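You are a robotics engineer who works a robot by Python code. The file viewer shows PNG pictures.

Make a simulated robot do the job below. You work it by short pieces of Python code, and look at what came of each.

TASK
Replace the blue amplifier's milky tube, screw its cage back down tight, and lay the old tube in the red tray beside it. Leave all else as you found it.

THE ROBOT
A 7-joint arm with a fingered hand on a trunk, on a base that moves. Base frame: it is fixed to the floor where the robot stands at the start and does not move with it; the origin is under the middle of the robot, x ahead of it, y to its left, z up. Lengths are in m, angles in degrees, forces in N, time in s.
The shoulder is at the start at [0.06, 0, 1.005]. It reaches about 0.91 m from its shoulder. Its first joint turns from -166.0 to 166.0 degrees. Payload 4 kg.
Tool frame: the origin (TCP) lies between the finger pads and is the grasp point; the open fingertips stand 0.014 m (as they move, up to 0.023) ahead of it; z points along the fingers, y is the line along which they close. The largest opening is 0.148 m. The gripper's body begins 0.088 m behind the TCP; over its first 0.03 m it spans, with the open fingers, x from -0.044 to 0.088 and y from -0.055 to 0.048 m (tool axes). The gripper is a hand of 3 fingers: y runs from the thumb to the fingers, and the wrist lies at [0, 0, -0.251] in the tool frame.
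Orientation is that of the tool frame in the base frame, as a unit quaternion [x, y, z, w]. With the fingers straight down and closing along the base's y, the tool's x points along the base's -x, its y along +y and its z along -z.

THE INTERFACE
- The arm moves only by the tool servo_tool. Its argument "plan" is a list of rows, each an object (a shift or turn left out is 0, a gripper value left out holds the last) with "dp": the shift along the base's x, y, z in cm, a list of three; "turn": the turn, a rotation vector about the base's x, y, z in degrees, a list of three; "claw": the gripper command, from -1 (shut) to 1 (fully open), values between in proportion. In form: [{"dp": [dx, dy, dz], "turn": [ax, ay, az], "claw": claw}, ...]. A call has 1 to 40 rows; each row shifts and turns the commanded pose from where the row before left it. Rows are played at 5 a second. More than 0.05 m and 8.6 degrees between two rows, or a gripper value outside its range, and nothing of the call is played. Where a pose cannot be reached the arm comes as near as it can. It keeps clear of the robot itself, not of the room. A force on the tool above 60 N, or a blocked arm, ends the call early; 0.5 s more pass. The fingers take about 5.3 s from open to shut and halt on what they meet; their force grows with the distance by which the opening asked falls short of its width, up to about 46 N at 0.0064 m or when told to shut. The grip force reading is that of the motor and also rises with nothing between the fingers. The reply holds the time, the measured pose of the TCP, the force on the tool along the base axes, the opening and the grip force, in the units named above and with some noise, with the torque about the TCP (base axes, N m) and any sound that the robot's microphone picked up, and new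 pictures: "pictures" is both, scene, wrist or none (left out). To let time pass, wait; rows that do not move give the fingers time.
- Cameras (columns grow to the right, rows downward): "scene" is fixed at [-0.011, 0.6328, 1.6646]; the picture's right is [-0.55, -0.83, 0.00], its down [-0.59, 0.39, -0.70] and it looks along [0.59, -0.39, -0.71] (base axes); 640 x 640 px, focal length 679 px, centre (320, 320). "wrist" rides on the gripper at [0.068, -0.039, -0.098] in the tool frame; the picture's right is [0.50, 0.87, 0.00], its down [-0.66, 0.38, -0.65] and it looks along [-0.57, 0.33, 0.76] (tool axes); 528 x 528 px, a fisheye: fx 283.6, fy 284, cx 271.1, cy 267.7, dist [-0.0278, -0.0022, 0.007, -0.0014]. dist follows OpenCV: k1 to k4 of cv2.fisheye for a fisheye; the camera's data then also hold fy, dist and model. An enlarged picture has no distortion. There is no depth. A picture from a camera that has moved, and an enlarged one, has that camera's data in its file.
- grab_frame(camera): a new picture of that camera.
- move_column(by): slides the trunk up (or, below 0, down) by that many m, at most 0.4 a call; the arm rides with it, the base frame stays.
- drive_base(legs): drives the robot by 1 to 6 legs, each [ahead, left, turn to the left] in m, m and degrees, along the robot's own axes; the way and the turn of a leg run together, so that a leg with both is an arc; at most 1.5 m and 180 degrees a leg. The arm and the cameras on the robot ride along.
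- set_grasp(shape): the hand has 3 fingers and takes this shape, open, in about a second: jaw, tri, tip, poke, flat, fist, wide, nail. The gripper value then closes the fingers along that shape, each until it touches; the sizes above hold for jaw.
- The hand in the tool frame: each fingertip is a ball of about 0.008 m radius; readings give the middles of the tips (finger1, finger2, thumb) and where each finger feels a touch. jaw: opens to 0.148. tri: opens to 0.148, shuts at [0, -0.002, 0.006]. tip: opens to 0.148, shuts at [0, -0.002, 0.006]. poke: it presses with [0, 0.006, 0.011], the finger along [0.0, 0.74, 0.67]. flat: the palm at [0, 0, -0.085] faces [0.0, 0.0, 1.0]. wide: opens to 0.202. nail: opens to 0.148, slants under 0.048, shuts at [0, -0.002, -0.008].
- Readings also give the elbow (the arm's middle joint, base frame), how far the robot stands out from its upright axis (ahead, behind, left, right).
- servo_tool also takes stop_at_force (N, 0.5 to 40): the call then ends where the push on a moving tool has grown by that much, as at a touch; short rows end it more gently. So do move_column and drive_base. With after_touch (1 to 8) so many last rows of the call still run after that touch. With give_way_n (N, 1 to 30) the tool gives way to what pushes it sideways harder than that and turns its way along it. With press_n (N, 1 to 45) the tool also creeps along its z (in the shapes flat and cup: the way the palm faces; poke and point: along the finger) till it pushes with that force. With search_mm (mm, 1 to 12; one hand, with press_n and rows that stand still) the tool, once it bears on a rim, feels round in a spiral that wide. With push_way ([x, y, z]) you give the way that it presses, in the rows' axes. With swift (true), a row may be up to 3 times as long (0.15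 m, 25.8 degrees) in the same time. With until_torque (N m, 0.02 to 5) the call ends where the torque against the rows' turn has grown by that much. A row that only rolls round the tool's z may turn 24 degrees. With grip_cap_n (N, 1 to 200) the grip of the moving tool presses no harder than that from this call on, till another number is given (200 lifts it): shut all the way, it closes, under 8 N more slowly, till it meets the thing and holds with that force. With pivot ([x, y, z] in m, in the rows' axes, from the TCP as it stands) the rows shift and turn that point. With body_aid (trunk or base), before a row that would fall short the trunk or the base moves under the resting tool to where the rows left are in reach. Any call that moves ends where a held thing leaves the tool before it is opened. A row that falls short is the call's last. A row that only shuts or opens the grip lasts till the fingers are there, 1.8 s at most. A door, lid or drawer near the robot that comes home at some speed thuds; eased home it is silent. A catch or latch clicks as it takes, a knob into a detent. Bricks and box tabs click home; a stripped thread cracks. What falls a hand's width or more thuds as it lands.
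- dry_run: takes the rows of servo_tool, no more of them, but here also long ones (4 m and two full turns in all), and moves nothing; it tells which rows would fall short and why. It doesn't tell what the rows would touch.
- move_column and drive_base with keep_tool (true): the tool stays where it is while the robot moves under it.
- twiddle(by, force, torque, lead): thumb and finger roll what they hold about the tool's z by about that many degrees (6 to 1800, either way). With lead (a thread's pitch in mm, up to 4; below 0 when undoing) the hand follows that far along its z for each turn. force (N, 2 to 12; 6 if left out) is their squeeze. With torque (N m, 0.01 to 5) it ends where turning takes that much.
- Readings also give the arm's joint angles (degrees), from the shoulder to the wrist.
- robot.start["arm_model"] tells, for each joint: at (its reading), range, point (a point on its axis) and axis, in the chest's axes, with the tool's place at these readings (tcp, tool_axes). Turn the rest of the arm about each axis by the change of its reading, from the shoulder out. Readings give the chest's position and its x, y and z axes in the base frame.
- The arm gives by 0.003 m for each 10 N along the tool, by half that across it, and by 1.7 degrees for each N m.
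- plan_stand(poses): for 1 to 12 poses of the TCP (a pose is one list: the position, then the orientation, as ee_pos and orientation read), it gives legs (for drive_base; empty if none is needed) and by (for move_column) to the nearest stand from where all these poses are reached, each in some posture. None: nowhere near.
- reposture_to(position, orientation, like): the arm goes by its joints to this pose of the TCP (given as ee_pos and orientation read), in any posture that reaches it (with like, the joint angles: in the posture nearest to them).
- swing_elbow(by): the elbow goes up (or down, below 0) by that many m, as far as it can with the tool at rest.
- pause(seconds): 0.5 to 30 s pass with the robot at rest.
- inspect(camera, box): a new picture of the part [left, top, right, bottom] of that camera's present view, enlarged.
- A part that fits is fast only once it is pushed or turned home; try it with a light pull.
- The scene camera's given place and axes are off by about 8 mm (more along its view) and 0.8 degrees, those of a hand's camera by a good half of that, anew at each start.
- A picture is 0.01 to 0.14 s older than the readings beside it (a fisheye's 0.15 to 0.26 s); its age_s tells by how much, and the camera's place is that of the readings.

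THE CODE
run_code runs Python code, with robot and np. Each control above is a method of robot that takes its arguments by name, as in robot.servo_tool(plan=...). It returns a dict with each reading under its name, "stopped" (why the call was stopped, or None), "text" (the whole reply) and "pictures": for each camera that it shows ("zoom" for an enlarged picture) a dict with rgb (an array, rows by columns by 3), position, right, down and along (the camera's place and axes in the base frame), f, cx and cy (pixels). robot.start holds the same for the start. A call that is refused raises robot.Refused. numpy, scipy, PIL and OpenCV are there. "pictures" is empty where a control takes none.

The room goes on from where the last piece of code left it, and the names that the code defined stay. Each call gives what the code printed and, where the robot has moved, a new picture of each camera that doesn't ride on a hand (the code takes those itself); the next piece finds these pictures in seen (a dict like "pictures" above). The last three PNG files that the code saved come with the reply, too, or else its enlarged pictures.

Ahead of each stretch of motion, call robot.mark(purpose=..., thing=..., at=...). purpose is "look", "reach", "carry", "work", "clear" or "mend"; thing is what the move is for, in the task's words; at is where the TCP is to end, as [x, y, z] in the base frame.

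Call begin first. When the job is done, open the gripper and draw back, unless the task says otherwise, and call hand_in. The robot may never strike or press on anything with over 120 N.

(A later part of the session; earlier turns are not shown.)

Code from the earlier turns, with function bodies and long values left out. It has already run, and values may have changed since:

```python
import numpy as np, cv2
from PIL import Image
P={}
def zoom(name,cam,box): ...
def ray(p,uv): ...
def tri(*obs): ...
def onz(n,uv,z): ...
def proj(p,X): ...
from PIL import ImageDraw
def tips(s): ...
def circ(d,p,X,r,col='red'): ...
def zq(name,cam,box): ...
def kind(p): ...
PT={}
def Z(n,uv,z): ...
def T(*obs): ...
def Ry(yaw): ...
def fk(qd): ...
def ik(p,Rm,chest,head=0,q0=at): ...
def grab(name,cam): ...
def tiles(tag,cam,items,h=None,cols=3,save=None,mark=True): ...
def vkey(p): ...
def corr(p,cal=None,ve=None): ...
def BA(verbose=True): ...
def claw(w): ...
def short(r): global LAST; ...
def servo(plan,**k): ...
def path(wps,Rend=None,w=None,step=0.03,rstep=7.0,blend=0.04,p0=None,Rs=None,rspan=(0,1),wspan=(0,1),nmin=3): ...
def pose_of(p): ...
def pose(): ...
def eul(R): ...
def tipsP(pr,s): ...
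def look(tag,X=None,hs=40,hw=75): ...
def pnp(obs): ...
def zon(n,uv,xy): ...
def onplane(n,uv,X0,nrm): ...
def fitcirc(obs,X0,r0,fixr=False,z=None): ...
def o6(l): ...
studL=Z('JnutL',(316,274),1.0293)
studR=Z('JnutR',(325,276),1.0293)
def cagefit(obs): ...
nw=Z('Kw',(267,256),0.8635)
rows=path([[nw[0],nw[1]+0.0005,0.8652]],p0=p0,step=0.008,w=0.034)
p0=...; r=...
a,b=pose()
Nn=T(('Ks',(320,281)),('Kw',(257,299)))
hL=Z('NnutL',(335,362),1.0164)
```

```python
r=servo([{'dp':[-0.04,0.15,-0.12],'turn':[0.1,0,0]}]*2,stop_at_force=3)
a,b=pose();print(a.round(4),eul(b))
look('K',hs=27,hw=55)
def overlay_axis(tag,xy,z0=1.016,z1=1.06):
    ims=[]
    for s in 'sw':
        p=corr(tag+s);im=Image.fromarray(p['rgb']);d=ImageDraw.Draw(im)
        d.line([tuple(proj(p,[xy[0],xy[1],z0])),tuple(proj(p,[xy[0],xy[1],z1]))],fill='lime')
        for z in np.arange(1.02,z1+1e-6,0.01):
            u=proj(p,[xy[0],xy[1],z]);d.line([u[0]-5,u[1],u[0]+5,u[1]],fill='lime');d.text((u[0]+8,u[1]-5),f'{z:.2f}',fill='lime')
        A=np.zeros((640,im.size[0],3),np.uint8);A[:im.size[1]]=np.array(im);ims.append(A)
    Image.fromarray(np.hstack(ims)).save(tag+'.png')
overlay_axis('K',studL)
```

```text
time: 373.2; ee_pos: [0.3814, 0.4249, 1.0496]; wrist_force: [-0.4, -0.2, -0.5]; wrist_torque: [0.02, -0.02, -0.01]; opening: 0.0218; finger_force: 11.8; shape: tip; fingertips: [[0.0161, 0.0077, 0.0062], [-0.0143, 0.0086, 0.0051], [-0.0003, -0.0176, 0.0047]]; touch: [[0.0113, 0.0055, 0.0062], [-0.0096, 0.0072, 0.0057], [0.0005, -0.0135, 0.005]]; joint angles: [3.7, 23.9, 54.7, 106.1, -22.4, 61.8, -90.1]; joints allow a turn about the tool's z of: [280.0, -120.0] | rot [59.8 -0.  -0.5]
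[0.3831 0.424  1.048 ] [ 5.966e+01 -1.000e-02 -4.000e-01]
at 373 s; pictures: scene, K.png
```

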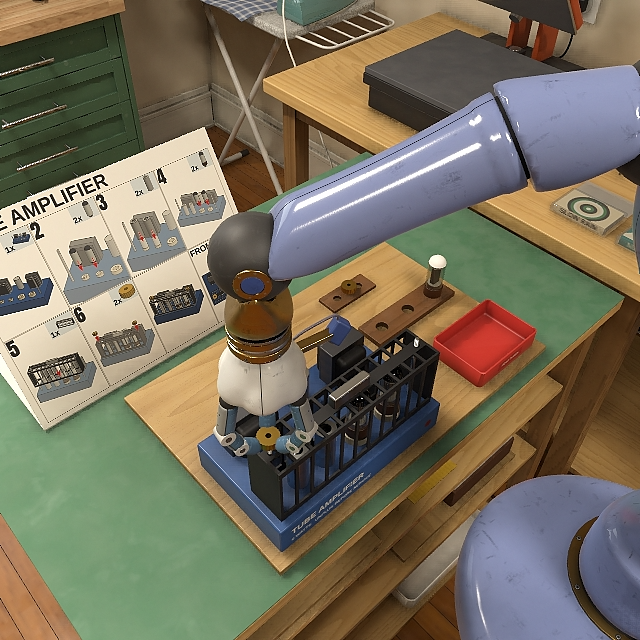

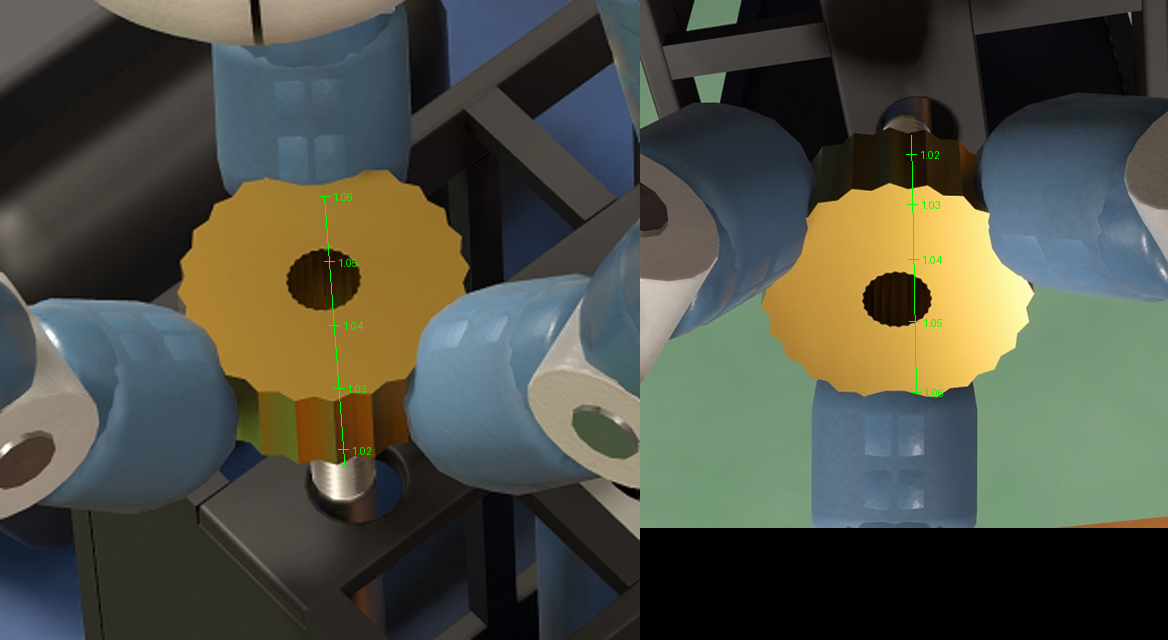

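```python
r=servo([{'dp':[-0.055,-0.01,-0.08]}]*2+[{'dp':[0,0,-0.12]}]*12,stop_at_force=3)
a,b=pose();print(a.round(4),eul(b))
look('K',hs=27,hw=55);overlay_axis('K',studL)
```

```text
time: 376.2; ee_pos: [0.3809, 0.424, 1.0369]; wrist_force: [0.5, -1.6, -1.2]; wrist_torque: [-0.02, 0.0, 0.0]; opening: 0.0224; finger_force: 12.1; shape: tip; fingertips: [[0.0165, 0.008, 0.0055], [-0.0155, 0.0076, 0.0049], [-0.0003, -0.0176, 0.0047]]; touch: [[0.0103, 0.0048, 0.005], [-0.0096, 0.006, 0.006], [0.0011, -0.013, 0.0058]]; joint angles: [3.1, 24.7, 54.0, 107.4, -23.4, 59.9, -89.2]; joints allow a turn about the tool's z of: [280.0, -120.0]; stopped in row 13: the force on the tool changed by as much as was asked; the commanded pose now lies on the row's line, as far along as the tool got | rot [59.8 -0.1 -0.5]
[0.3811 0.4236 1.0366] [ 5.978e+01 -2.000e-02 -3.500e-01]
at 376 s; pictures: scene, K.png
```

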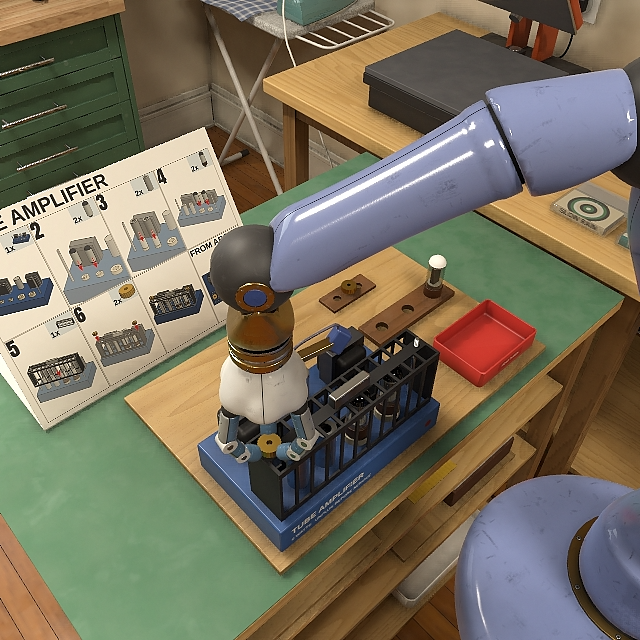

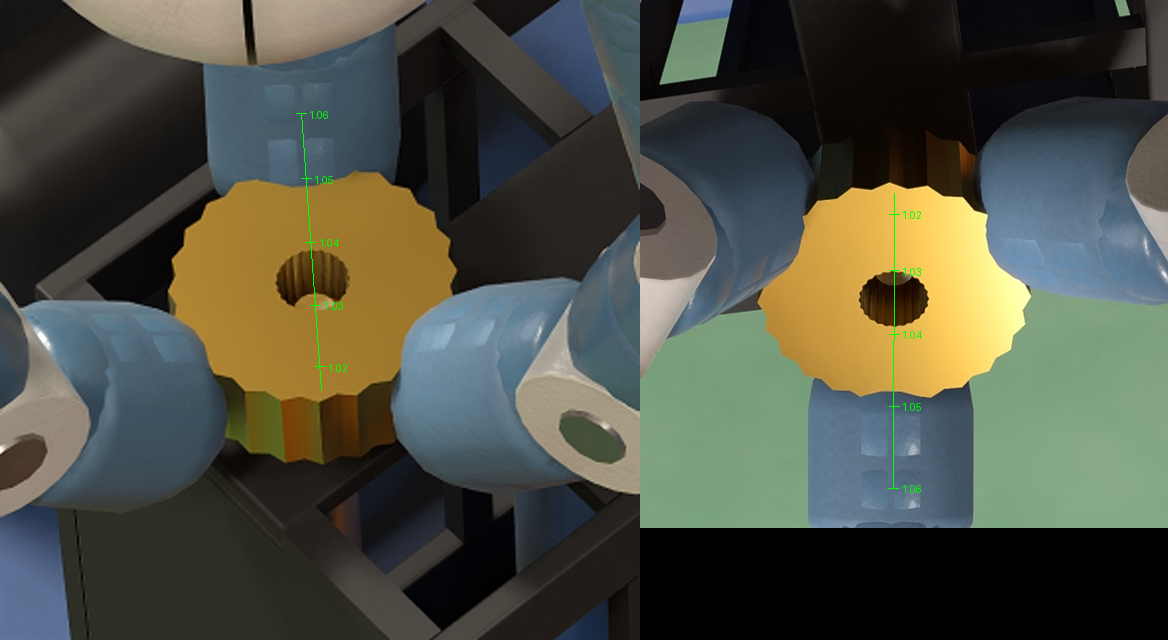

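```python
robot.mark(purpose='work',thing="the cage's left thumb nut",at=[float(studL[0]),float(studL[1]),1.032])
r=short(robot.twiddle(by=1800,force=10,lead=1.0,torque=0.25))
a,b=pose();print(a.round(4),eul(b))
look('K',PT['nutL'],hs=27,hw=55);overlay_axis('K',studL)
```

```text
time: 435.6; ee_pos: [0.3774, 0.4143, 1.0331]; wrist_force: [1.2, 0.9, -0.7]; mean force: [0.12, -0.45, -0.62]; wrist_torque: [-0.01, -0.03, 0.01]; opening: 0.0278; finger_force: 0.0; shape: tip; fingertips: [[0.0138, 0.0079, 0.002], [-0.0047, 0.0124, 0.0052], [0.0, -0.027, 0.006]]; touch: [-, -, [-0.0001, -0.0198, 0.0064]]; joint angles: [-42.9, 16.1, -4.4, 108.8, 1.7, 55.8, 148.4]; fingers rolled: 1177.0; strokes: 8 | rot [159.3   0.6  -0.2]
[0.3786 0.4165 1.0324] [159.38   0.65  -0.22]
at 436 s; pictures: scene, K.png
```

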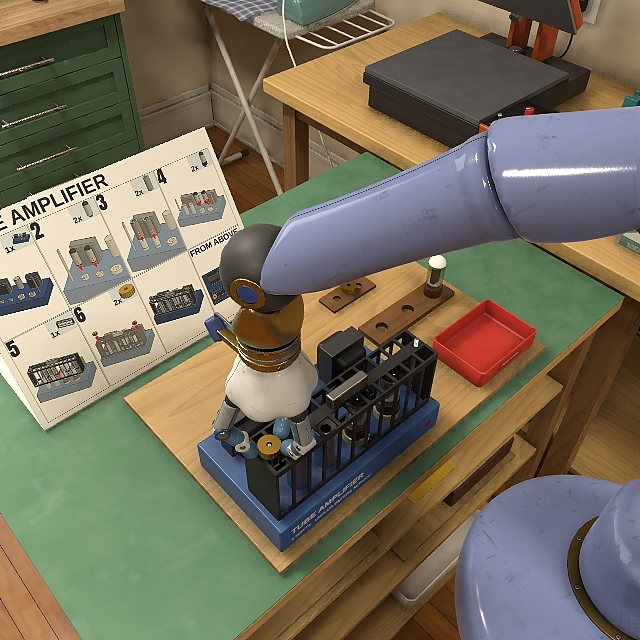

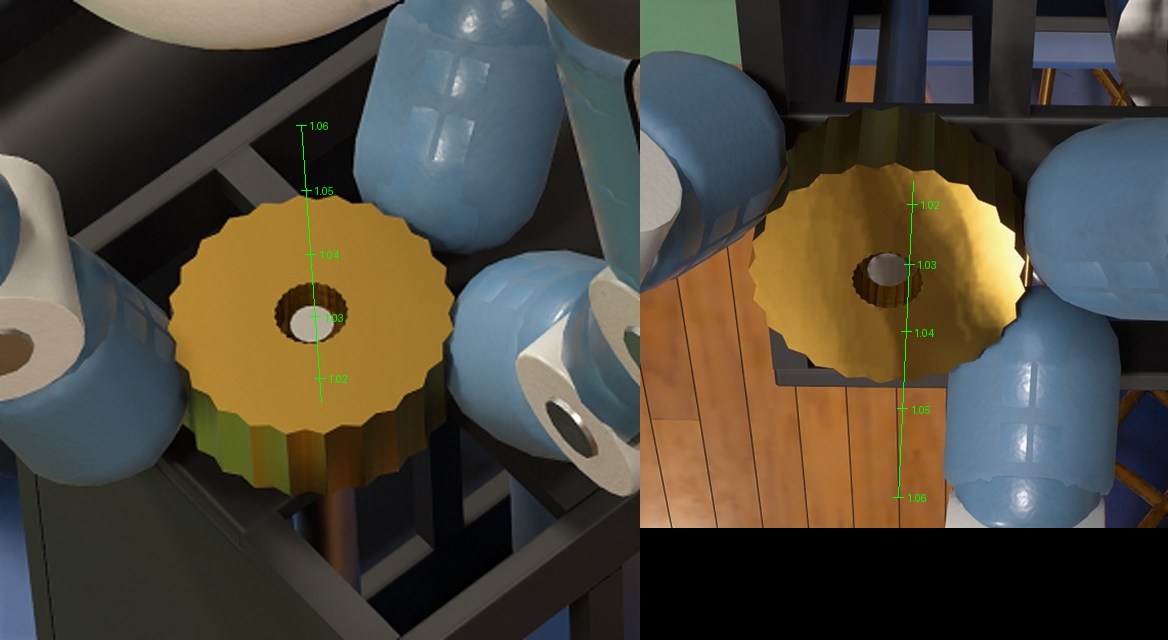

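```python
zn=zon('Ks',(311,312),PT['nutL']);print(zn)
nw=Z('Kw',(247,281),zn[2]);p0,Rs=pose();print(nw,nw-p0)
d=(nw-p0)*100;d[2]=0.05
rows=[{'claw':claw(0.042)}]+[{'dp':[float(v) for v in d/3],'turn':[0.07,-0.2,0]}]*3
r=servo(rows)
a,b=pose();print(a.round(4),eul(b))
def roll(total,step=20,dz=0.0,R=None):
    R=pose()[1] if R is None else R
    ax=-R.apply([0,0,1]);n=int(np.ceil(abs(total)/step))
    return [{'dp':[0,0,dz*100/n],'turn':[float(v) for v in ax*total/n]} for _ in range(n)]
rows=[{'turn':[0,0,20]}]*14
try: print(robot.dry_run(plan=rows)['text'])
except Exception as e: print(e)
look('K',PT['nutL'],hs=27,hw=55);overlay_axis('K',studL)
```

```text
[0.3819 0.4235 1.0315]
[0.381  0.4248 1.0315] [ 0.00243319  0.00832363 -0.00092561]
time: 437.3; ee_pos: [0.3802, 0.4256, 1.034]; wrist_force: [-0.7, 0.0, -0.1]; wrist_torque: [0.0, -0.05, 0.0]; opening: 0.0427; finger_force: 0.1; shape: tip; fingertips: [[0.0246, 0.0139, 0.0061], [-0.0248, 0.0143, 0.0058], [-0.0003, -0.0293, 0.0048]]; joint angles: [-43.8, 16.8, -4.2, 107.7, 1.3, 55.6, 149.7]; joints allow a turn about the tool's z of: [30.0, -360.0] | rot [ 1.594e+02 -1.000e-01 -1.000e-01]
[0.3804 0.4262 1.0324] [ 1.5935e+02 -6.0000e-02 -1.2000e-01]
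every row is in reach
fingertips at the last pose, as now bent (base frame): [[0.362, 0.402, 1.027], [0.371, 0.451, 1.027], [0.409, 0.418, 1.028]]
at 437 s; pictures: scene, K.png
```

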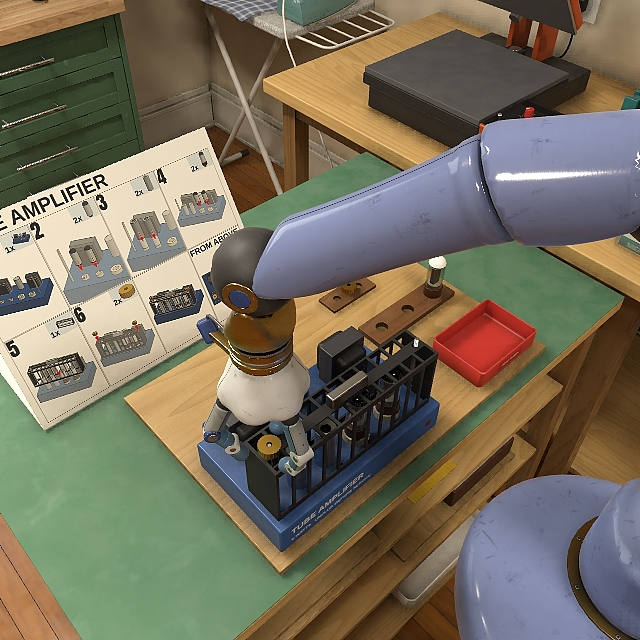

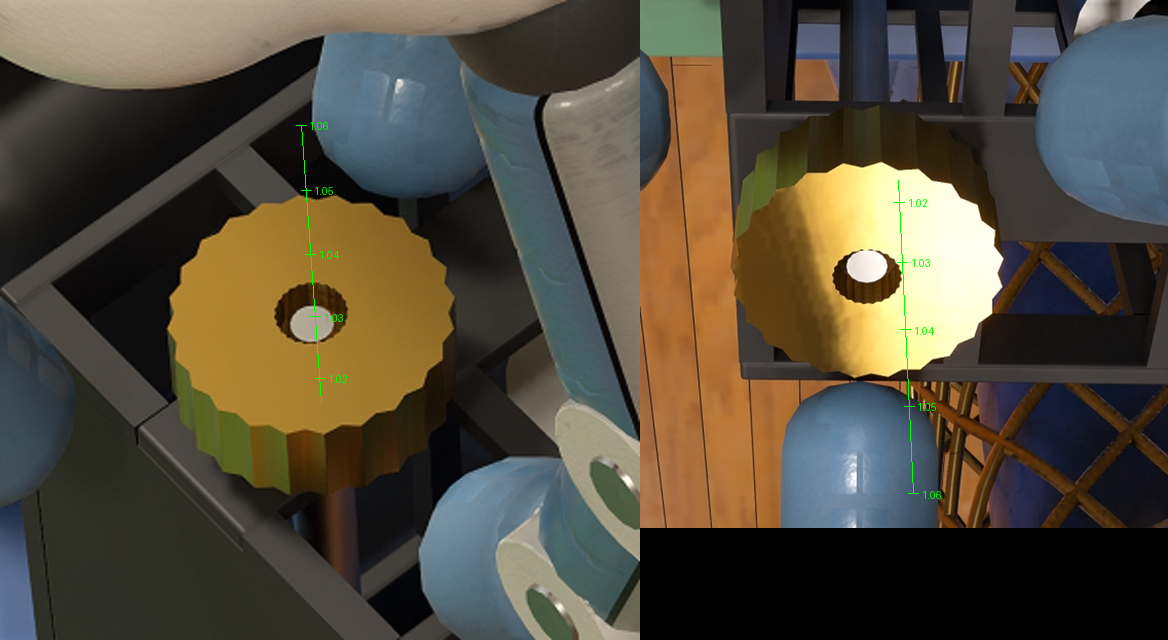

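```python
r=servo([{'turn':[0,0,10]}]+[{'turn':[0,0,20]}]*13+[{'turn':[0,0,10]}])
a,b=pose();print(a.round(4),eul(b))
look('K',PT['nutL'],hs=27,hw=55)
```

```text
time: 440.7; ee_pos: [0.3804, 0.4248, 1.035]; wrist_force: [-0.6, -0.3, -0.3]; wrist_torque: [-0.01, -0.04, 0.01]; opening: 0.0429; finger_force: 0.1; shape: tip; fingertips: [[0.0246, 0.0139, 0.0061], [-0.0248, 0.0143, 0.0058], [-0.0003, -0.0293, 0.0048]]; joint angles: [-4.2, 21.7, 43.5, 107.7, -17.3, 57.5, -114.2]; joints allow a turn about the tool's z of: [310.0, -100.0] | rot [79.4  0.2  0. ]
[0.3819 0.4247 1.0333] [79.41  0.18  0.11]
at 441 s; pictures: scene, K.png
```

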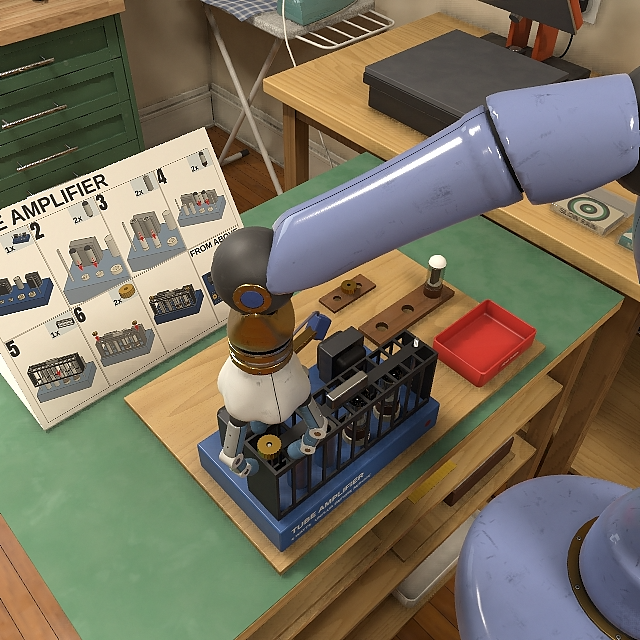

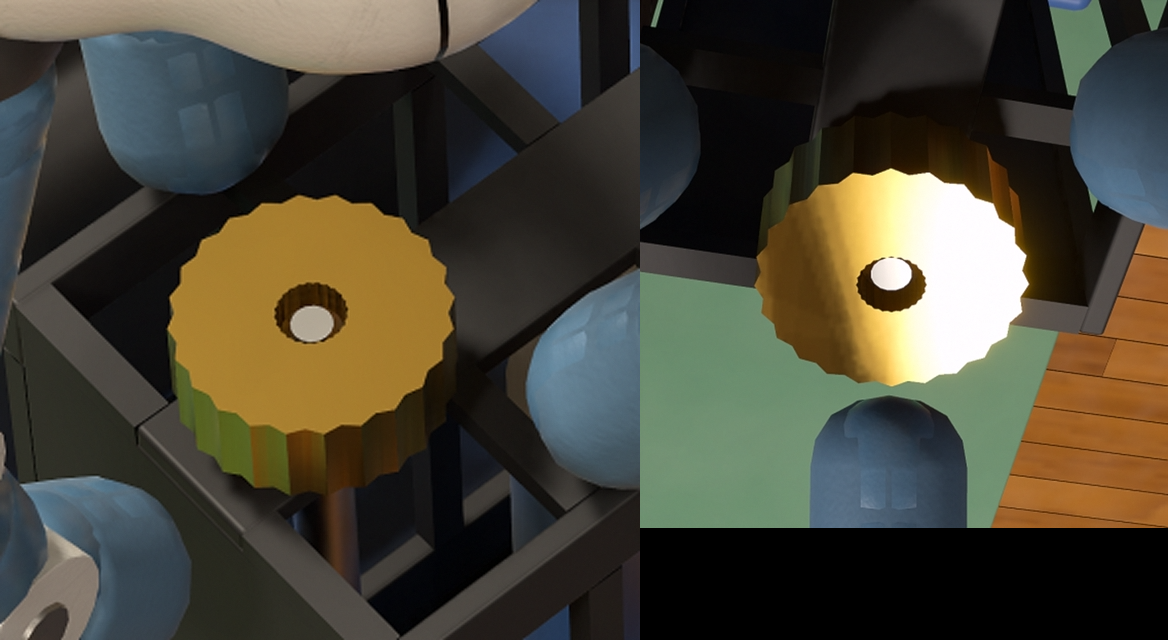

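```python
r=servo([{'dp':[0,0,-0.06],'claw':-1},{},{},{},{}],grip_cap_n=25)
r=servo([{'turn':[0,0,-12],'dp':[0,0,-0.1*12/360]}]*24,until_torque=0.15)
a,b=pose();print(a.round(4),eul(b))
look('K',PT['nutL'],hs=27,hw=55)
```

```text
time: 442.8; ee_pos: [0.3809, 0.4237, 1.0317]; wrist_force: [-0.7, 0.7, -0.1]; mean force: [-0.9, 0.0, 0.01]; wrist_torque: [0.01, 0.0, -0.06]; opening: 0.0196; finger_force: 17.0; shape: tip; fingertips: [[0.0151, 0.0105, 0.0055], [-0.0132, 0.0095, 0.0052], [0.0006, -0.0173, 0.0065]]; touch: [[0.012, 0.0058, 0.0054], [-0.0102, 0.0058, 0.006], [-0.0001, -0.0121, 0.0054]]; joint angles: [-4.1, 21.5, 43.5, 108.0, -17.3, 57.3, -113.9]; joints allow a turn about the tool's z of: [310.0, -100.0] | rot [79.   0.2  0.1]
time: 448.0; ee_pos: [0.3799, 0.4238, 1.0324]; wrist_force: [-2.2, -4.8, -0.3]; wrist_torque: [0.03, -0.05, 0.09]; opening: 0.0207; finger_force: 25.8; shape: tip; fingertips: [[0.0151, 0.0091, 0.0056], [-0.0132, 0.0087, 0.0047], [0.0003, -0.0166, 0.0043]]; touch: [[0.0122, 0.0048, 0.0064], [-0.0097, 0.006, 0.0055], [0.0001, -0.014, 0.0073]]; joint angles: [-45.8, 17.0, -6.9, 107.9, 2.4, 55.6, 156.8]; joints allow a turn about the tool's z of: [20.0, -360.0] | rot [151.    0.3  -0.2]
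[0.3797 0.424  1.0317] [151.16   0.21  -0.24]
at 448 s; pictures: scene, K.png
```

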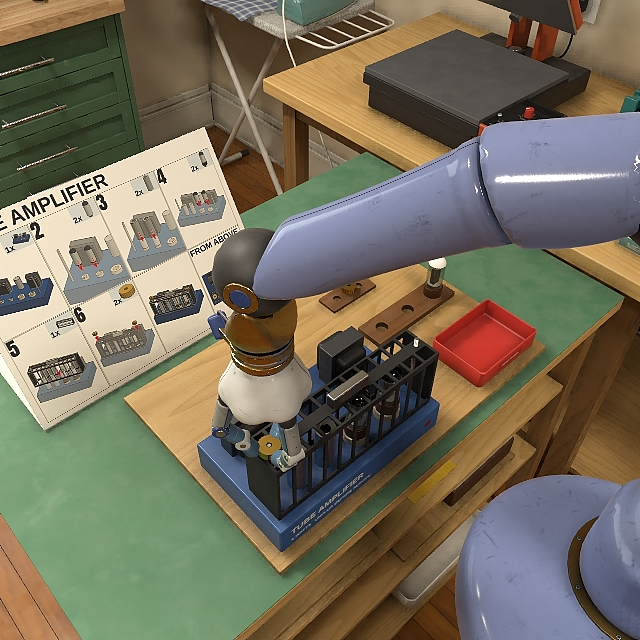

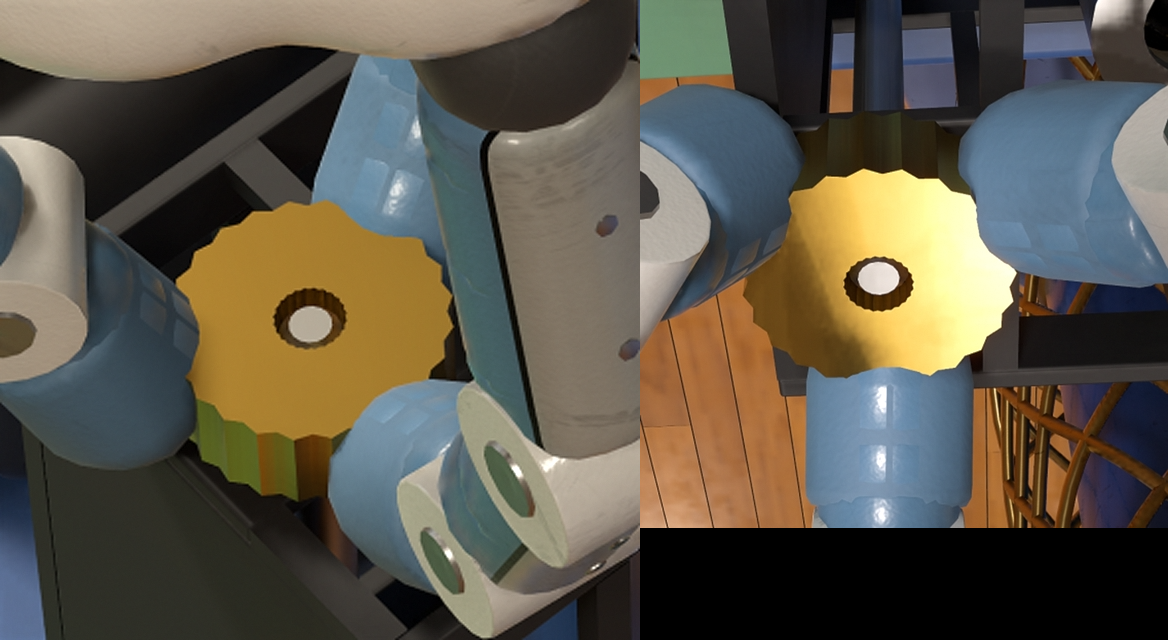

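```python
r=servo([{'claw':claw(0.034),'dp':[-0.03,-0.1,0.04]},{}]+[{'turn':[0,0,20]}]*6+[{'claw':-1,'dp':[0,0,-0.03]},{},{},{}],grip_cap_n=40)
a,b=pose();print(a.round(4),eul(b))
look('K0',PT['nutL'],hs=27,hw=55)
r=servo([{'turn':[0,0,-3]}]*30,until_torque=0.25)
a,b=pose();print(a.round(4),eul(b))
look('K',PT['nutL'],hs=27,hw=55)
```

```text
time: 451.8; ee_pos: [0.3799, 0.4204, 1.032]; wrist_force: [-1.1, -1.2, -0.8]; mean force: [-2.12, -1.5, 0.13]; wrist_torque: [0.01, -0.04, -0.01]; opening: 0.0217; finger_force: 40.2; shape: tip; fingertips: [[0.0146, 0.0106, 0.0051], [-0.0152, 0.006, 0.0049], [0.0004, -0.0153, 0.005]]; touch: [[0.0112, 0.0083, 0.0041], [-0.0097, 0.004, 0.005], [0.0013, -0.011, 0.0035]]; joint angles: [-29.6, 16.8, 12.1, 108.4, -4.3, 55.1, 42.5]; joints allow a turn about the tool's z of: [140.0, -260.0] | rot [-88.8  -0.1   0.1]
[0.3804 0.4223 1.0312] [-8.888e+01 -8.000e-02  3.000e-02]
time: 459.6; ee_pos: [0.3793, 0.4232, 1.0316]; wrist_force: [-2.6, 1.9, 0.0]; wrist_torque: [-0.01, 0.02, 0.23]; opening: 0.0216; finger_force: 40.0; shape: tip; fingertips: [[0.0162, 0.0095, 0.0047], [-0.0126, 0.0085, 0.0054], [0.0005, -0.0152, 0.004]]; touch: [[0.0125, 0.0071, 0.0047], [-0.0095, 0.006, 0.0055], [0.0006, -0.0123, 0.0036]]; joint angles: [-39.5, 16.7, 0.6, 108.2, -0.3, 55.2, 111.5]; joints allow a turn about the tool's z of: [70.0, -340.0]; stopped in row 25: the torque grew by the amount asked; the commanded pose is now the measured one | rot [-1.612e+02  1.000e-01 -2.000e-01]
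[0.38   0.423  1.0302] [-1.6105e+02  1.5000e-01 -2.0000e-01]
at 460 s; pictures: scene, K0.png, K.png
```

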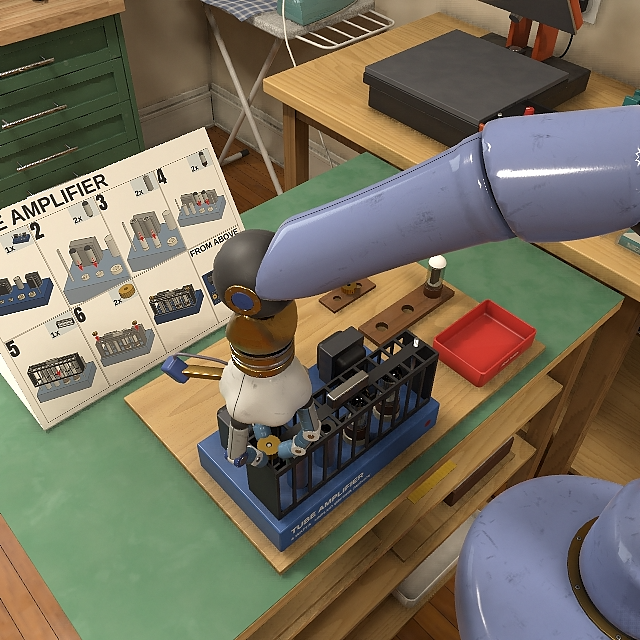

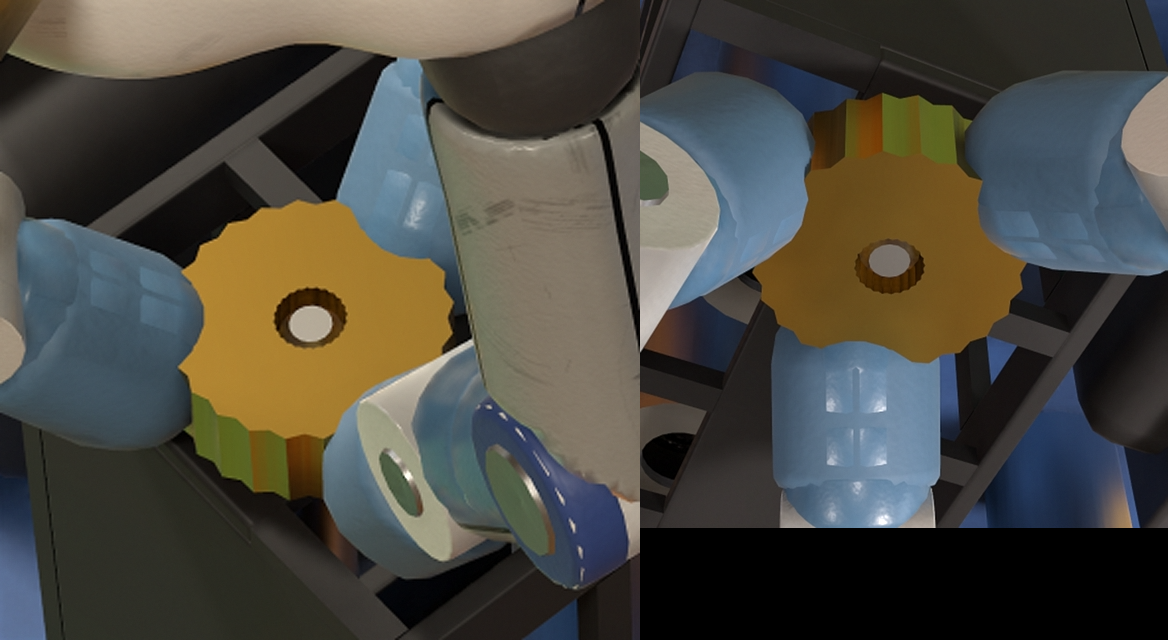

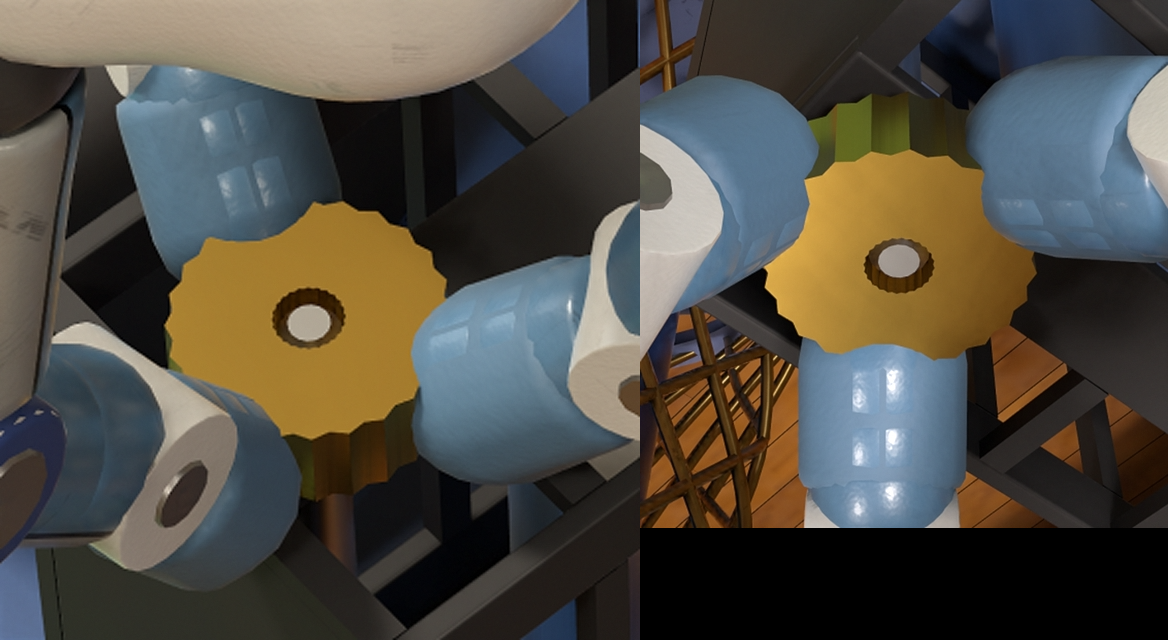

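```python
ims=[]
for i in range(4):
    r=robot.servo_tool(plan=[{'turn':[0,0,-2]}]*2,until_torque=0.15);LAST=r
    print(r['wrist_torque'],r['wrist_force'],eul(pose()[1]),r['stopped'],r.get('heard'),r['fingertips'])
    look('K',PT['nutL'],hs=27,hw=55);ims.append(P['Kw']['rgb'][70:400,90:420])
    if r['wrist_torque'][2]>0.38 or r.get('heard'): break
Image.fromarray(np.hstack(ims)).save('cmp.png')
```

```text
[-0.01, 0.0, 0.32] [0.2, 2.6, 1.3] [-1.6524e+02  2.0000e-02 -7.0000e-02] None None [[0.0162, 0.0095, 0.0047], [-0.0126, 0.0085, 0.0054], [0.0001, -0.0162, 0.0045]]
[0.02, -0.02, 0.36] [-1.0, 2.8, 0.9] [-1.6919e+02 -8.0000e-02 -1.8000e-01] None None [[0.0162, 0.0095, 0.0047], [-0.0126, 0.0085, 0.0054], [0.0001, -0.0162, 0.0045]]
[-0.01, -0.01, 0.38] [-1.3, 3.7, 0.3] [-1.7323e+02 -4.0000e-02 -9.0000e-02] None None [[0.0154, 0.0084, 0.0058], [-0.0126, 0.0085, 0.0054], [0.0001, -0.0162, 0.0045]]
[-0.01, -0.02, 0.38] [-0.1, 2.9, 0.8] [-1.7697e+02 -6.0000e-02  6.0000e-02] None None [[0.0166, 0.0077, 0.0053], [-0.0126, 0.0085, 0.0054], [0.0001, -0.0162, 0.0045]]
at 463 s; pictures: scene, K.png, cmp.png
```

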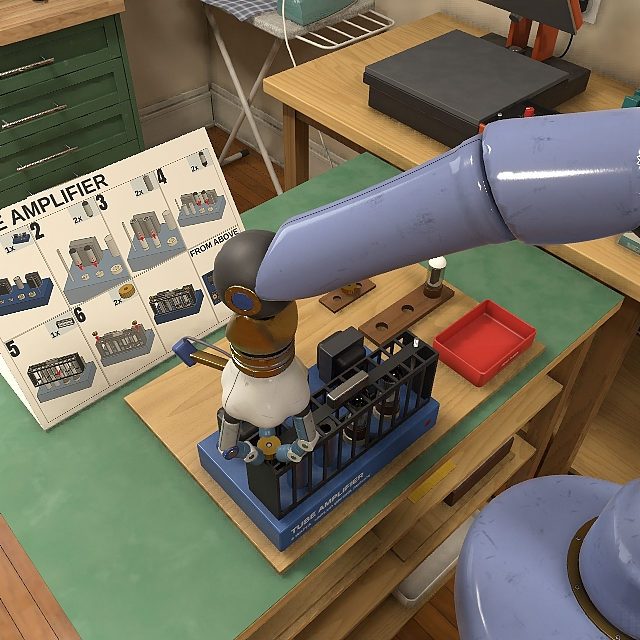

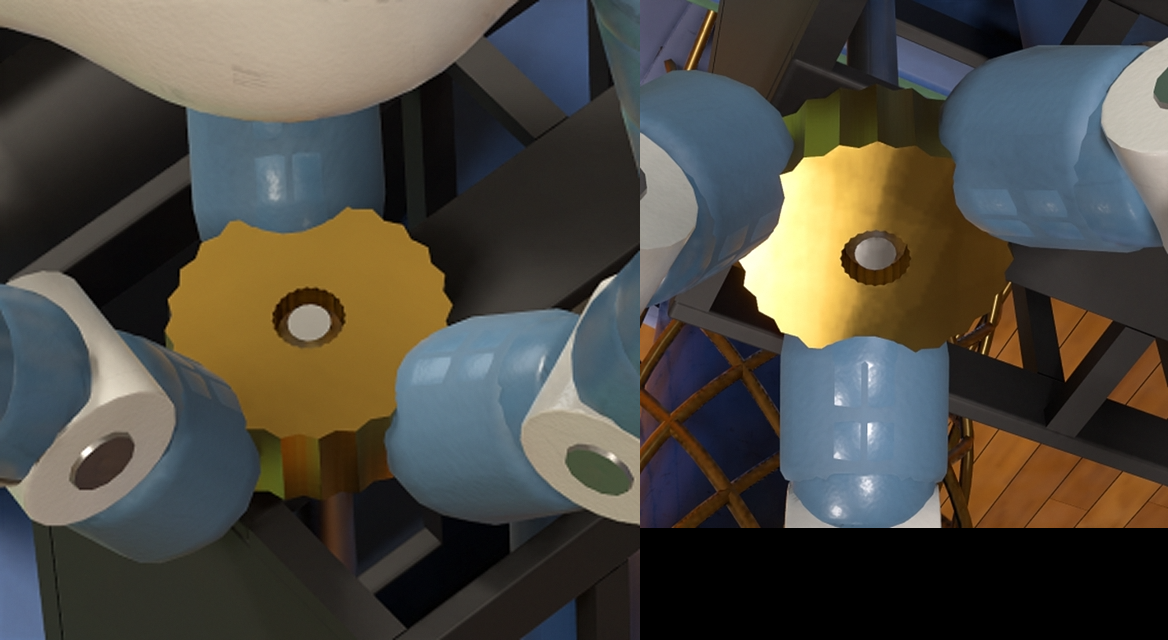

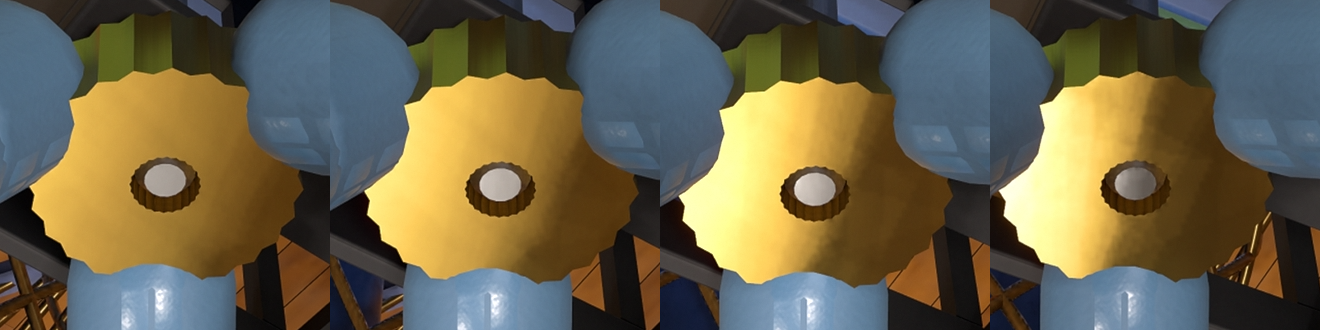

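```python
print(LAST['text'])
tiles('G','wrist',[('nutL',PT['nutL'])],h=32,mark=False)
A=P['EnutR']['rgb'][203:363,163:323];c=proj(corr('GnutL'),Z('Kw',(235,258),1.03)).round().astype(int);B=P['GnutL']['rgb'][c[1]-80:c[1]+80,c[0]-80:c[0]+80]
Image.fromarray(cv2.resize(np.hstack([A,B]),None,fx=4,fy=4,interpolation=cv2.INTER_CUBIC)).save('cmp.png')
```

```text
time: 463.2
ee_pos: [0.3787, 0.4248, 1.0323]
orientation: [1.0, 0.026, 0.0, -0.001]
wrist_force: [-0.1, 2.9, 0.8]
wrist_torque: [-0.01, -0.02, 0.38]
opening: 0.0212
finger_force: 39.8
shape: tip
fingertips: [[0.0166, 0.0077, 0.0053], [-0.0126, 0.0085, 0.0054], [0.0001, -0.0162, 0.0045]]
touch: [[0.0135, 0.0067, 0.0044], [-0.0093, 0.007, 0.0051], [0.0017, -0.0123, 0.0053]]
joint angles: [-41.7, 16.5, -1.9, 108.4, 0.6, 55.0, 126.5]
elbow: [0.1567, 0.2409, 1.4372]
joints allow a turn about the tool's z of: [50.0, -350.0]
trunk travel left (down, up): [-0.561, 0.029]
robot x, y, heading: [-0.0025, 0.1527, 0.1]
stands out: [0.471, 0.285, 0.333, 0.267]
chest position: [0.0001, 0.1551, 1.126]
chest axes: [[1.0, 0.0007, 0.0], [-0.0007, 1.0, -0.0005], [0.0, 0.0005, 1.0]]
GnutL [262. 264.]
at 463 s; pictures: G.png, cmp.png
```

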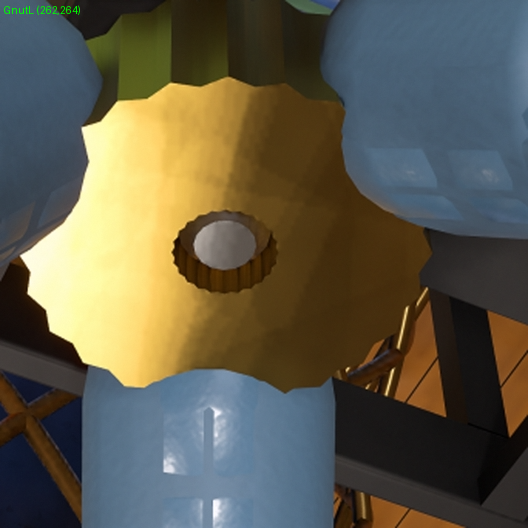

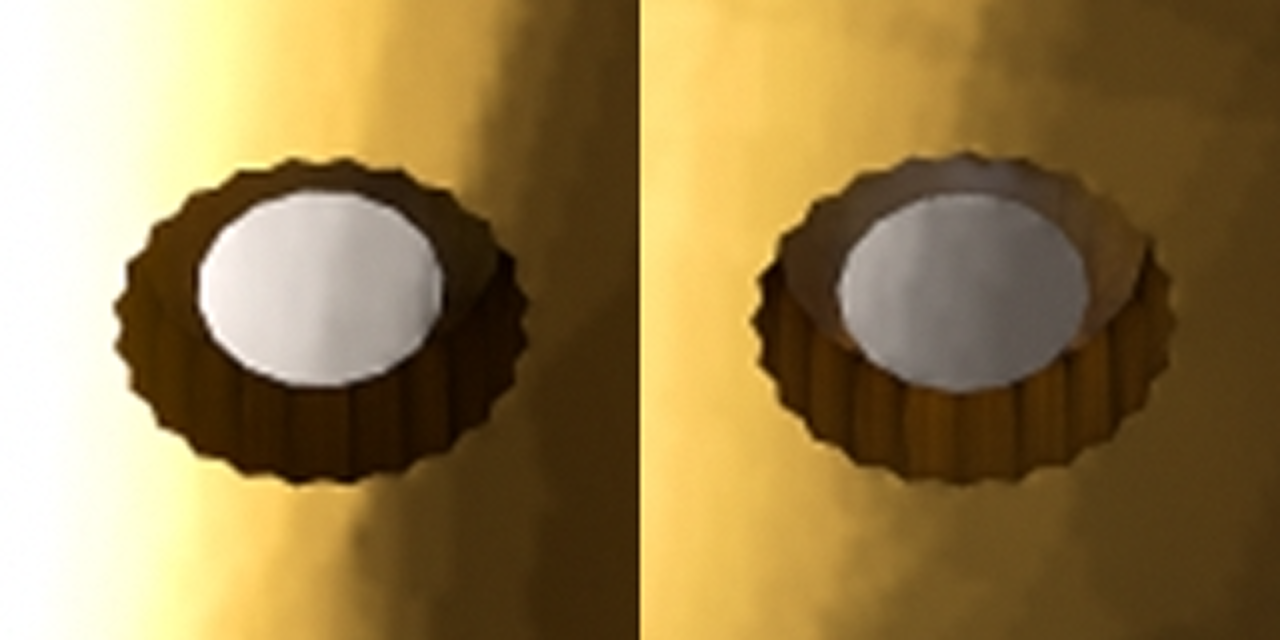

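```python
robot.mark(purpose='clear',thing="the cage's left thumb nut",at=[0.381,0.423,1.08])
r=servo([{'claw':claw(0.038),'dp':[0,0,0.05]},{}])
p0,Rs=pose();nr=PT['parkR']
robot.mark(purpose='reach',thing="the cage's right thumb nut",at=[float(nr[0]),float(nr[1]),0.882])
r=servo(path([[p0[0],p0[1],1.085],[nr[0]-0.04,nr[1]+0.045,1.05],[nr[0],nr[1],0.96],[nr[0],nr[1],0.903]],Ry(-60),p0=p0,Rs=Rs,step=0.035,rstep=8,rspan=(0.07,0.9),blend=0.04))
a,b=pose();print(a.round(4),eul(b))
look('K',nr)
tiles('N','scene',[('nutR',PT['nutR']-[0,0,0.008]),('nutL',PT['nutL']-[0,0,0.008])],h=27,mark=False)
```

```text
time: 465.2; ee_pos: [0.3793, 0.4233, 1.032]; wrist_force: [0.4, -0.3, 3.4]; wrist_torque: [-0.04, -0.05, 0.0]; opening: 0.0391; finger_force: 0.2; shape: tip; fingertips: [[0.0229, 0.0137, 0.0057], [-0.0234, 0.0136, 0.006], [0.0001, -0.0275, 0.0047]]; touch: [[0.0234, 0.0108, 0.0148], [-0.0221, 0.0114, 0.0137], -]; joint angles: [-41.7, 16.5, -2.0, 108.4, 0.6, 55.1, 127.2]; joints allow a turn about the tool's z of: [50.0, -350.0] | rot [-1.776e+02 -1.000e-01 -1.000e-01]
time: 469.6; ee_pos: [0.6797, 0.0967, 0.9017]; wrist_force: [-0.1, 0.0, 0.5]; wrist_torque: [0.01, -0.02, 0.02]; opening: 0.0392; finger_force: 0.1; shape: tip; fingertips: [[0.024, 0.014, 0.0068], [-0.0234, 0.0136, 0.006], [0.0001, -0.0275, 0.0047]]; joint angles: [8.6, 61.8, 7.5, 52.8, -7.4, 66.0, -31.7]; joints allow a turn about the tool's z of: [220.0, -150.0] | rot [-60.2   0.2  -0. ]
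[0.679  0.0982 0.9013] [-6.021e+01  1.800e-01 -5.000e-02]
NnutR [319. 322.]
NnutL [319. 323.]
at 470 s; pictures: scene, K.png, N.png
```

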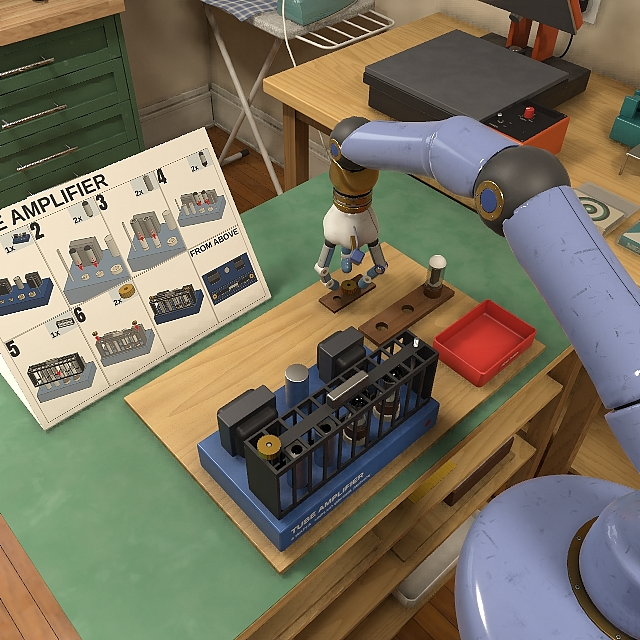

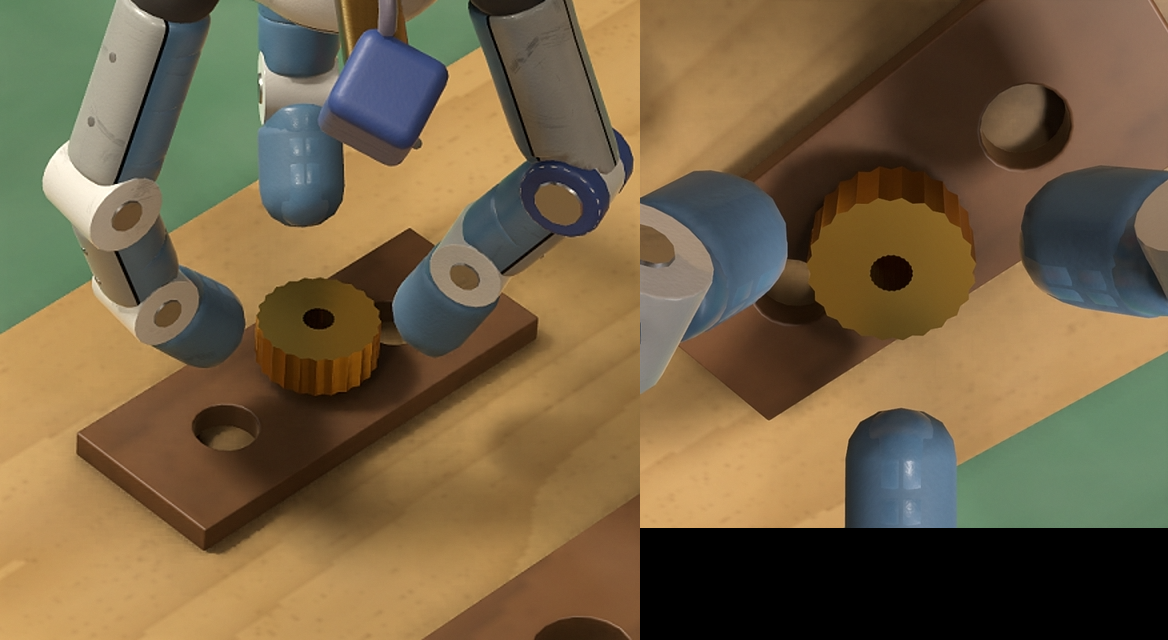

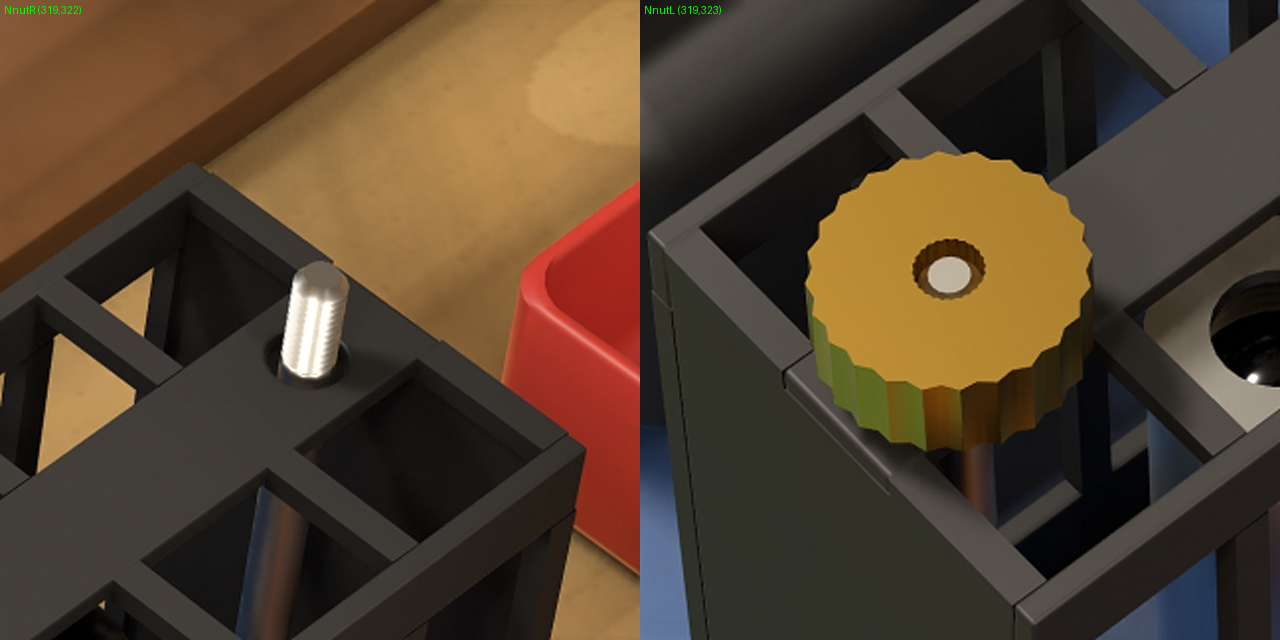

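```python
studR=Z('NnutR',(322,277),1.0293);print(studR)
nw=Z('Kw',(251,273),0.8810);print(nw,nw-a)
p0,Rs=pose()
r=servo(path([[nw[0],nw[1],0.8822]],p0=p0,step=0.008,w=0.034),stop_at_force=3)
a,b=pose();print(a.round(4),eul(b))
look('K')
```

```text
[0.4189 0.183  1.0293]
[0.6782 0.0957 0.881 ] [-0.00075739 -0.00248782 -0.02032045]
time: 470.9; ee_pos: [0.6774, 0.0956, 0.8821]; wrist_force: [0.6, -1.5, 0.9]; wrist_torque: [0.0, 0.01, 0.01]; opening: 0.0346; finger_force: 0.0; shape: tip; fingertips: [[0.0221, 0.012, 0.0054], [-0.0208, 0.0122, 0.0056], [-0.0008, -0.0243, 0.0059]]; joint angles: [8.7, 63.3, 7.4, 53.4, -7.4, 63.9, -31.8]; joints allow a turn about the tool's z of: [220.0, -160.0] | rot [-60.3   0.2  -0. ]
[0.6797 0.0958 0.8829] [-60.17   0.18  -0.09]
at 471 s; pictures: scene, K.png
```

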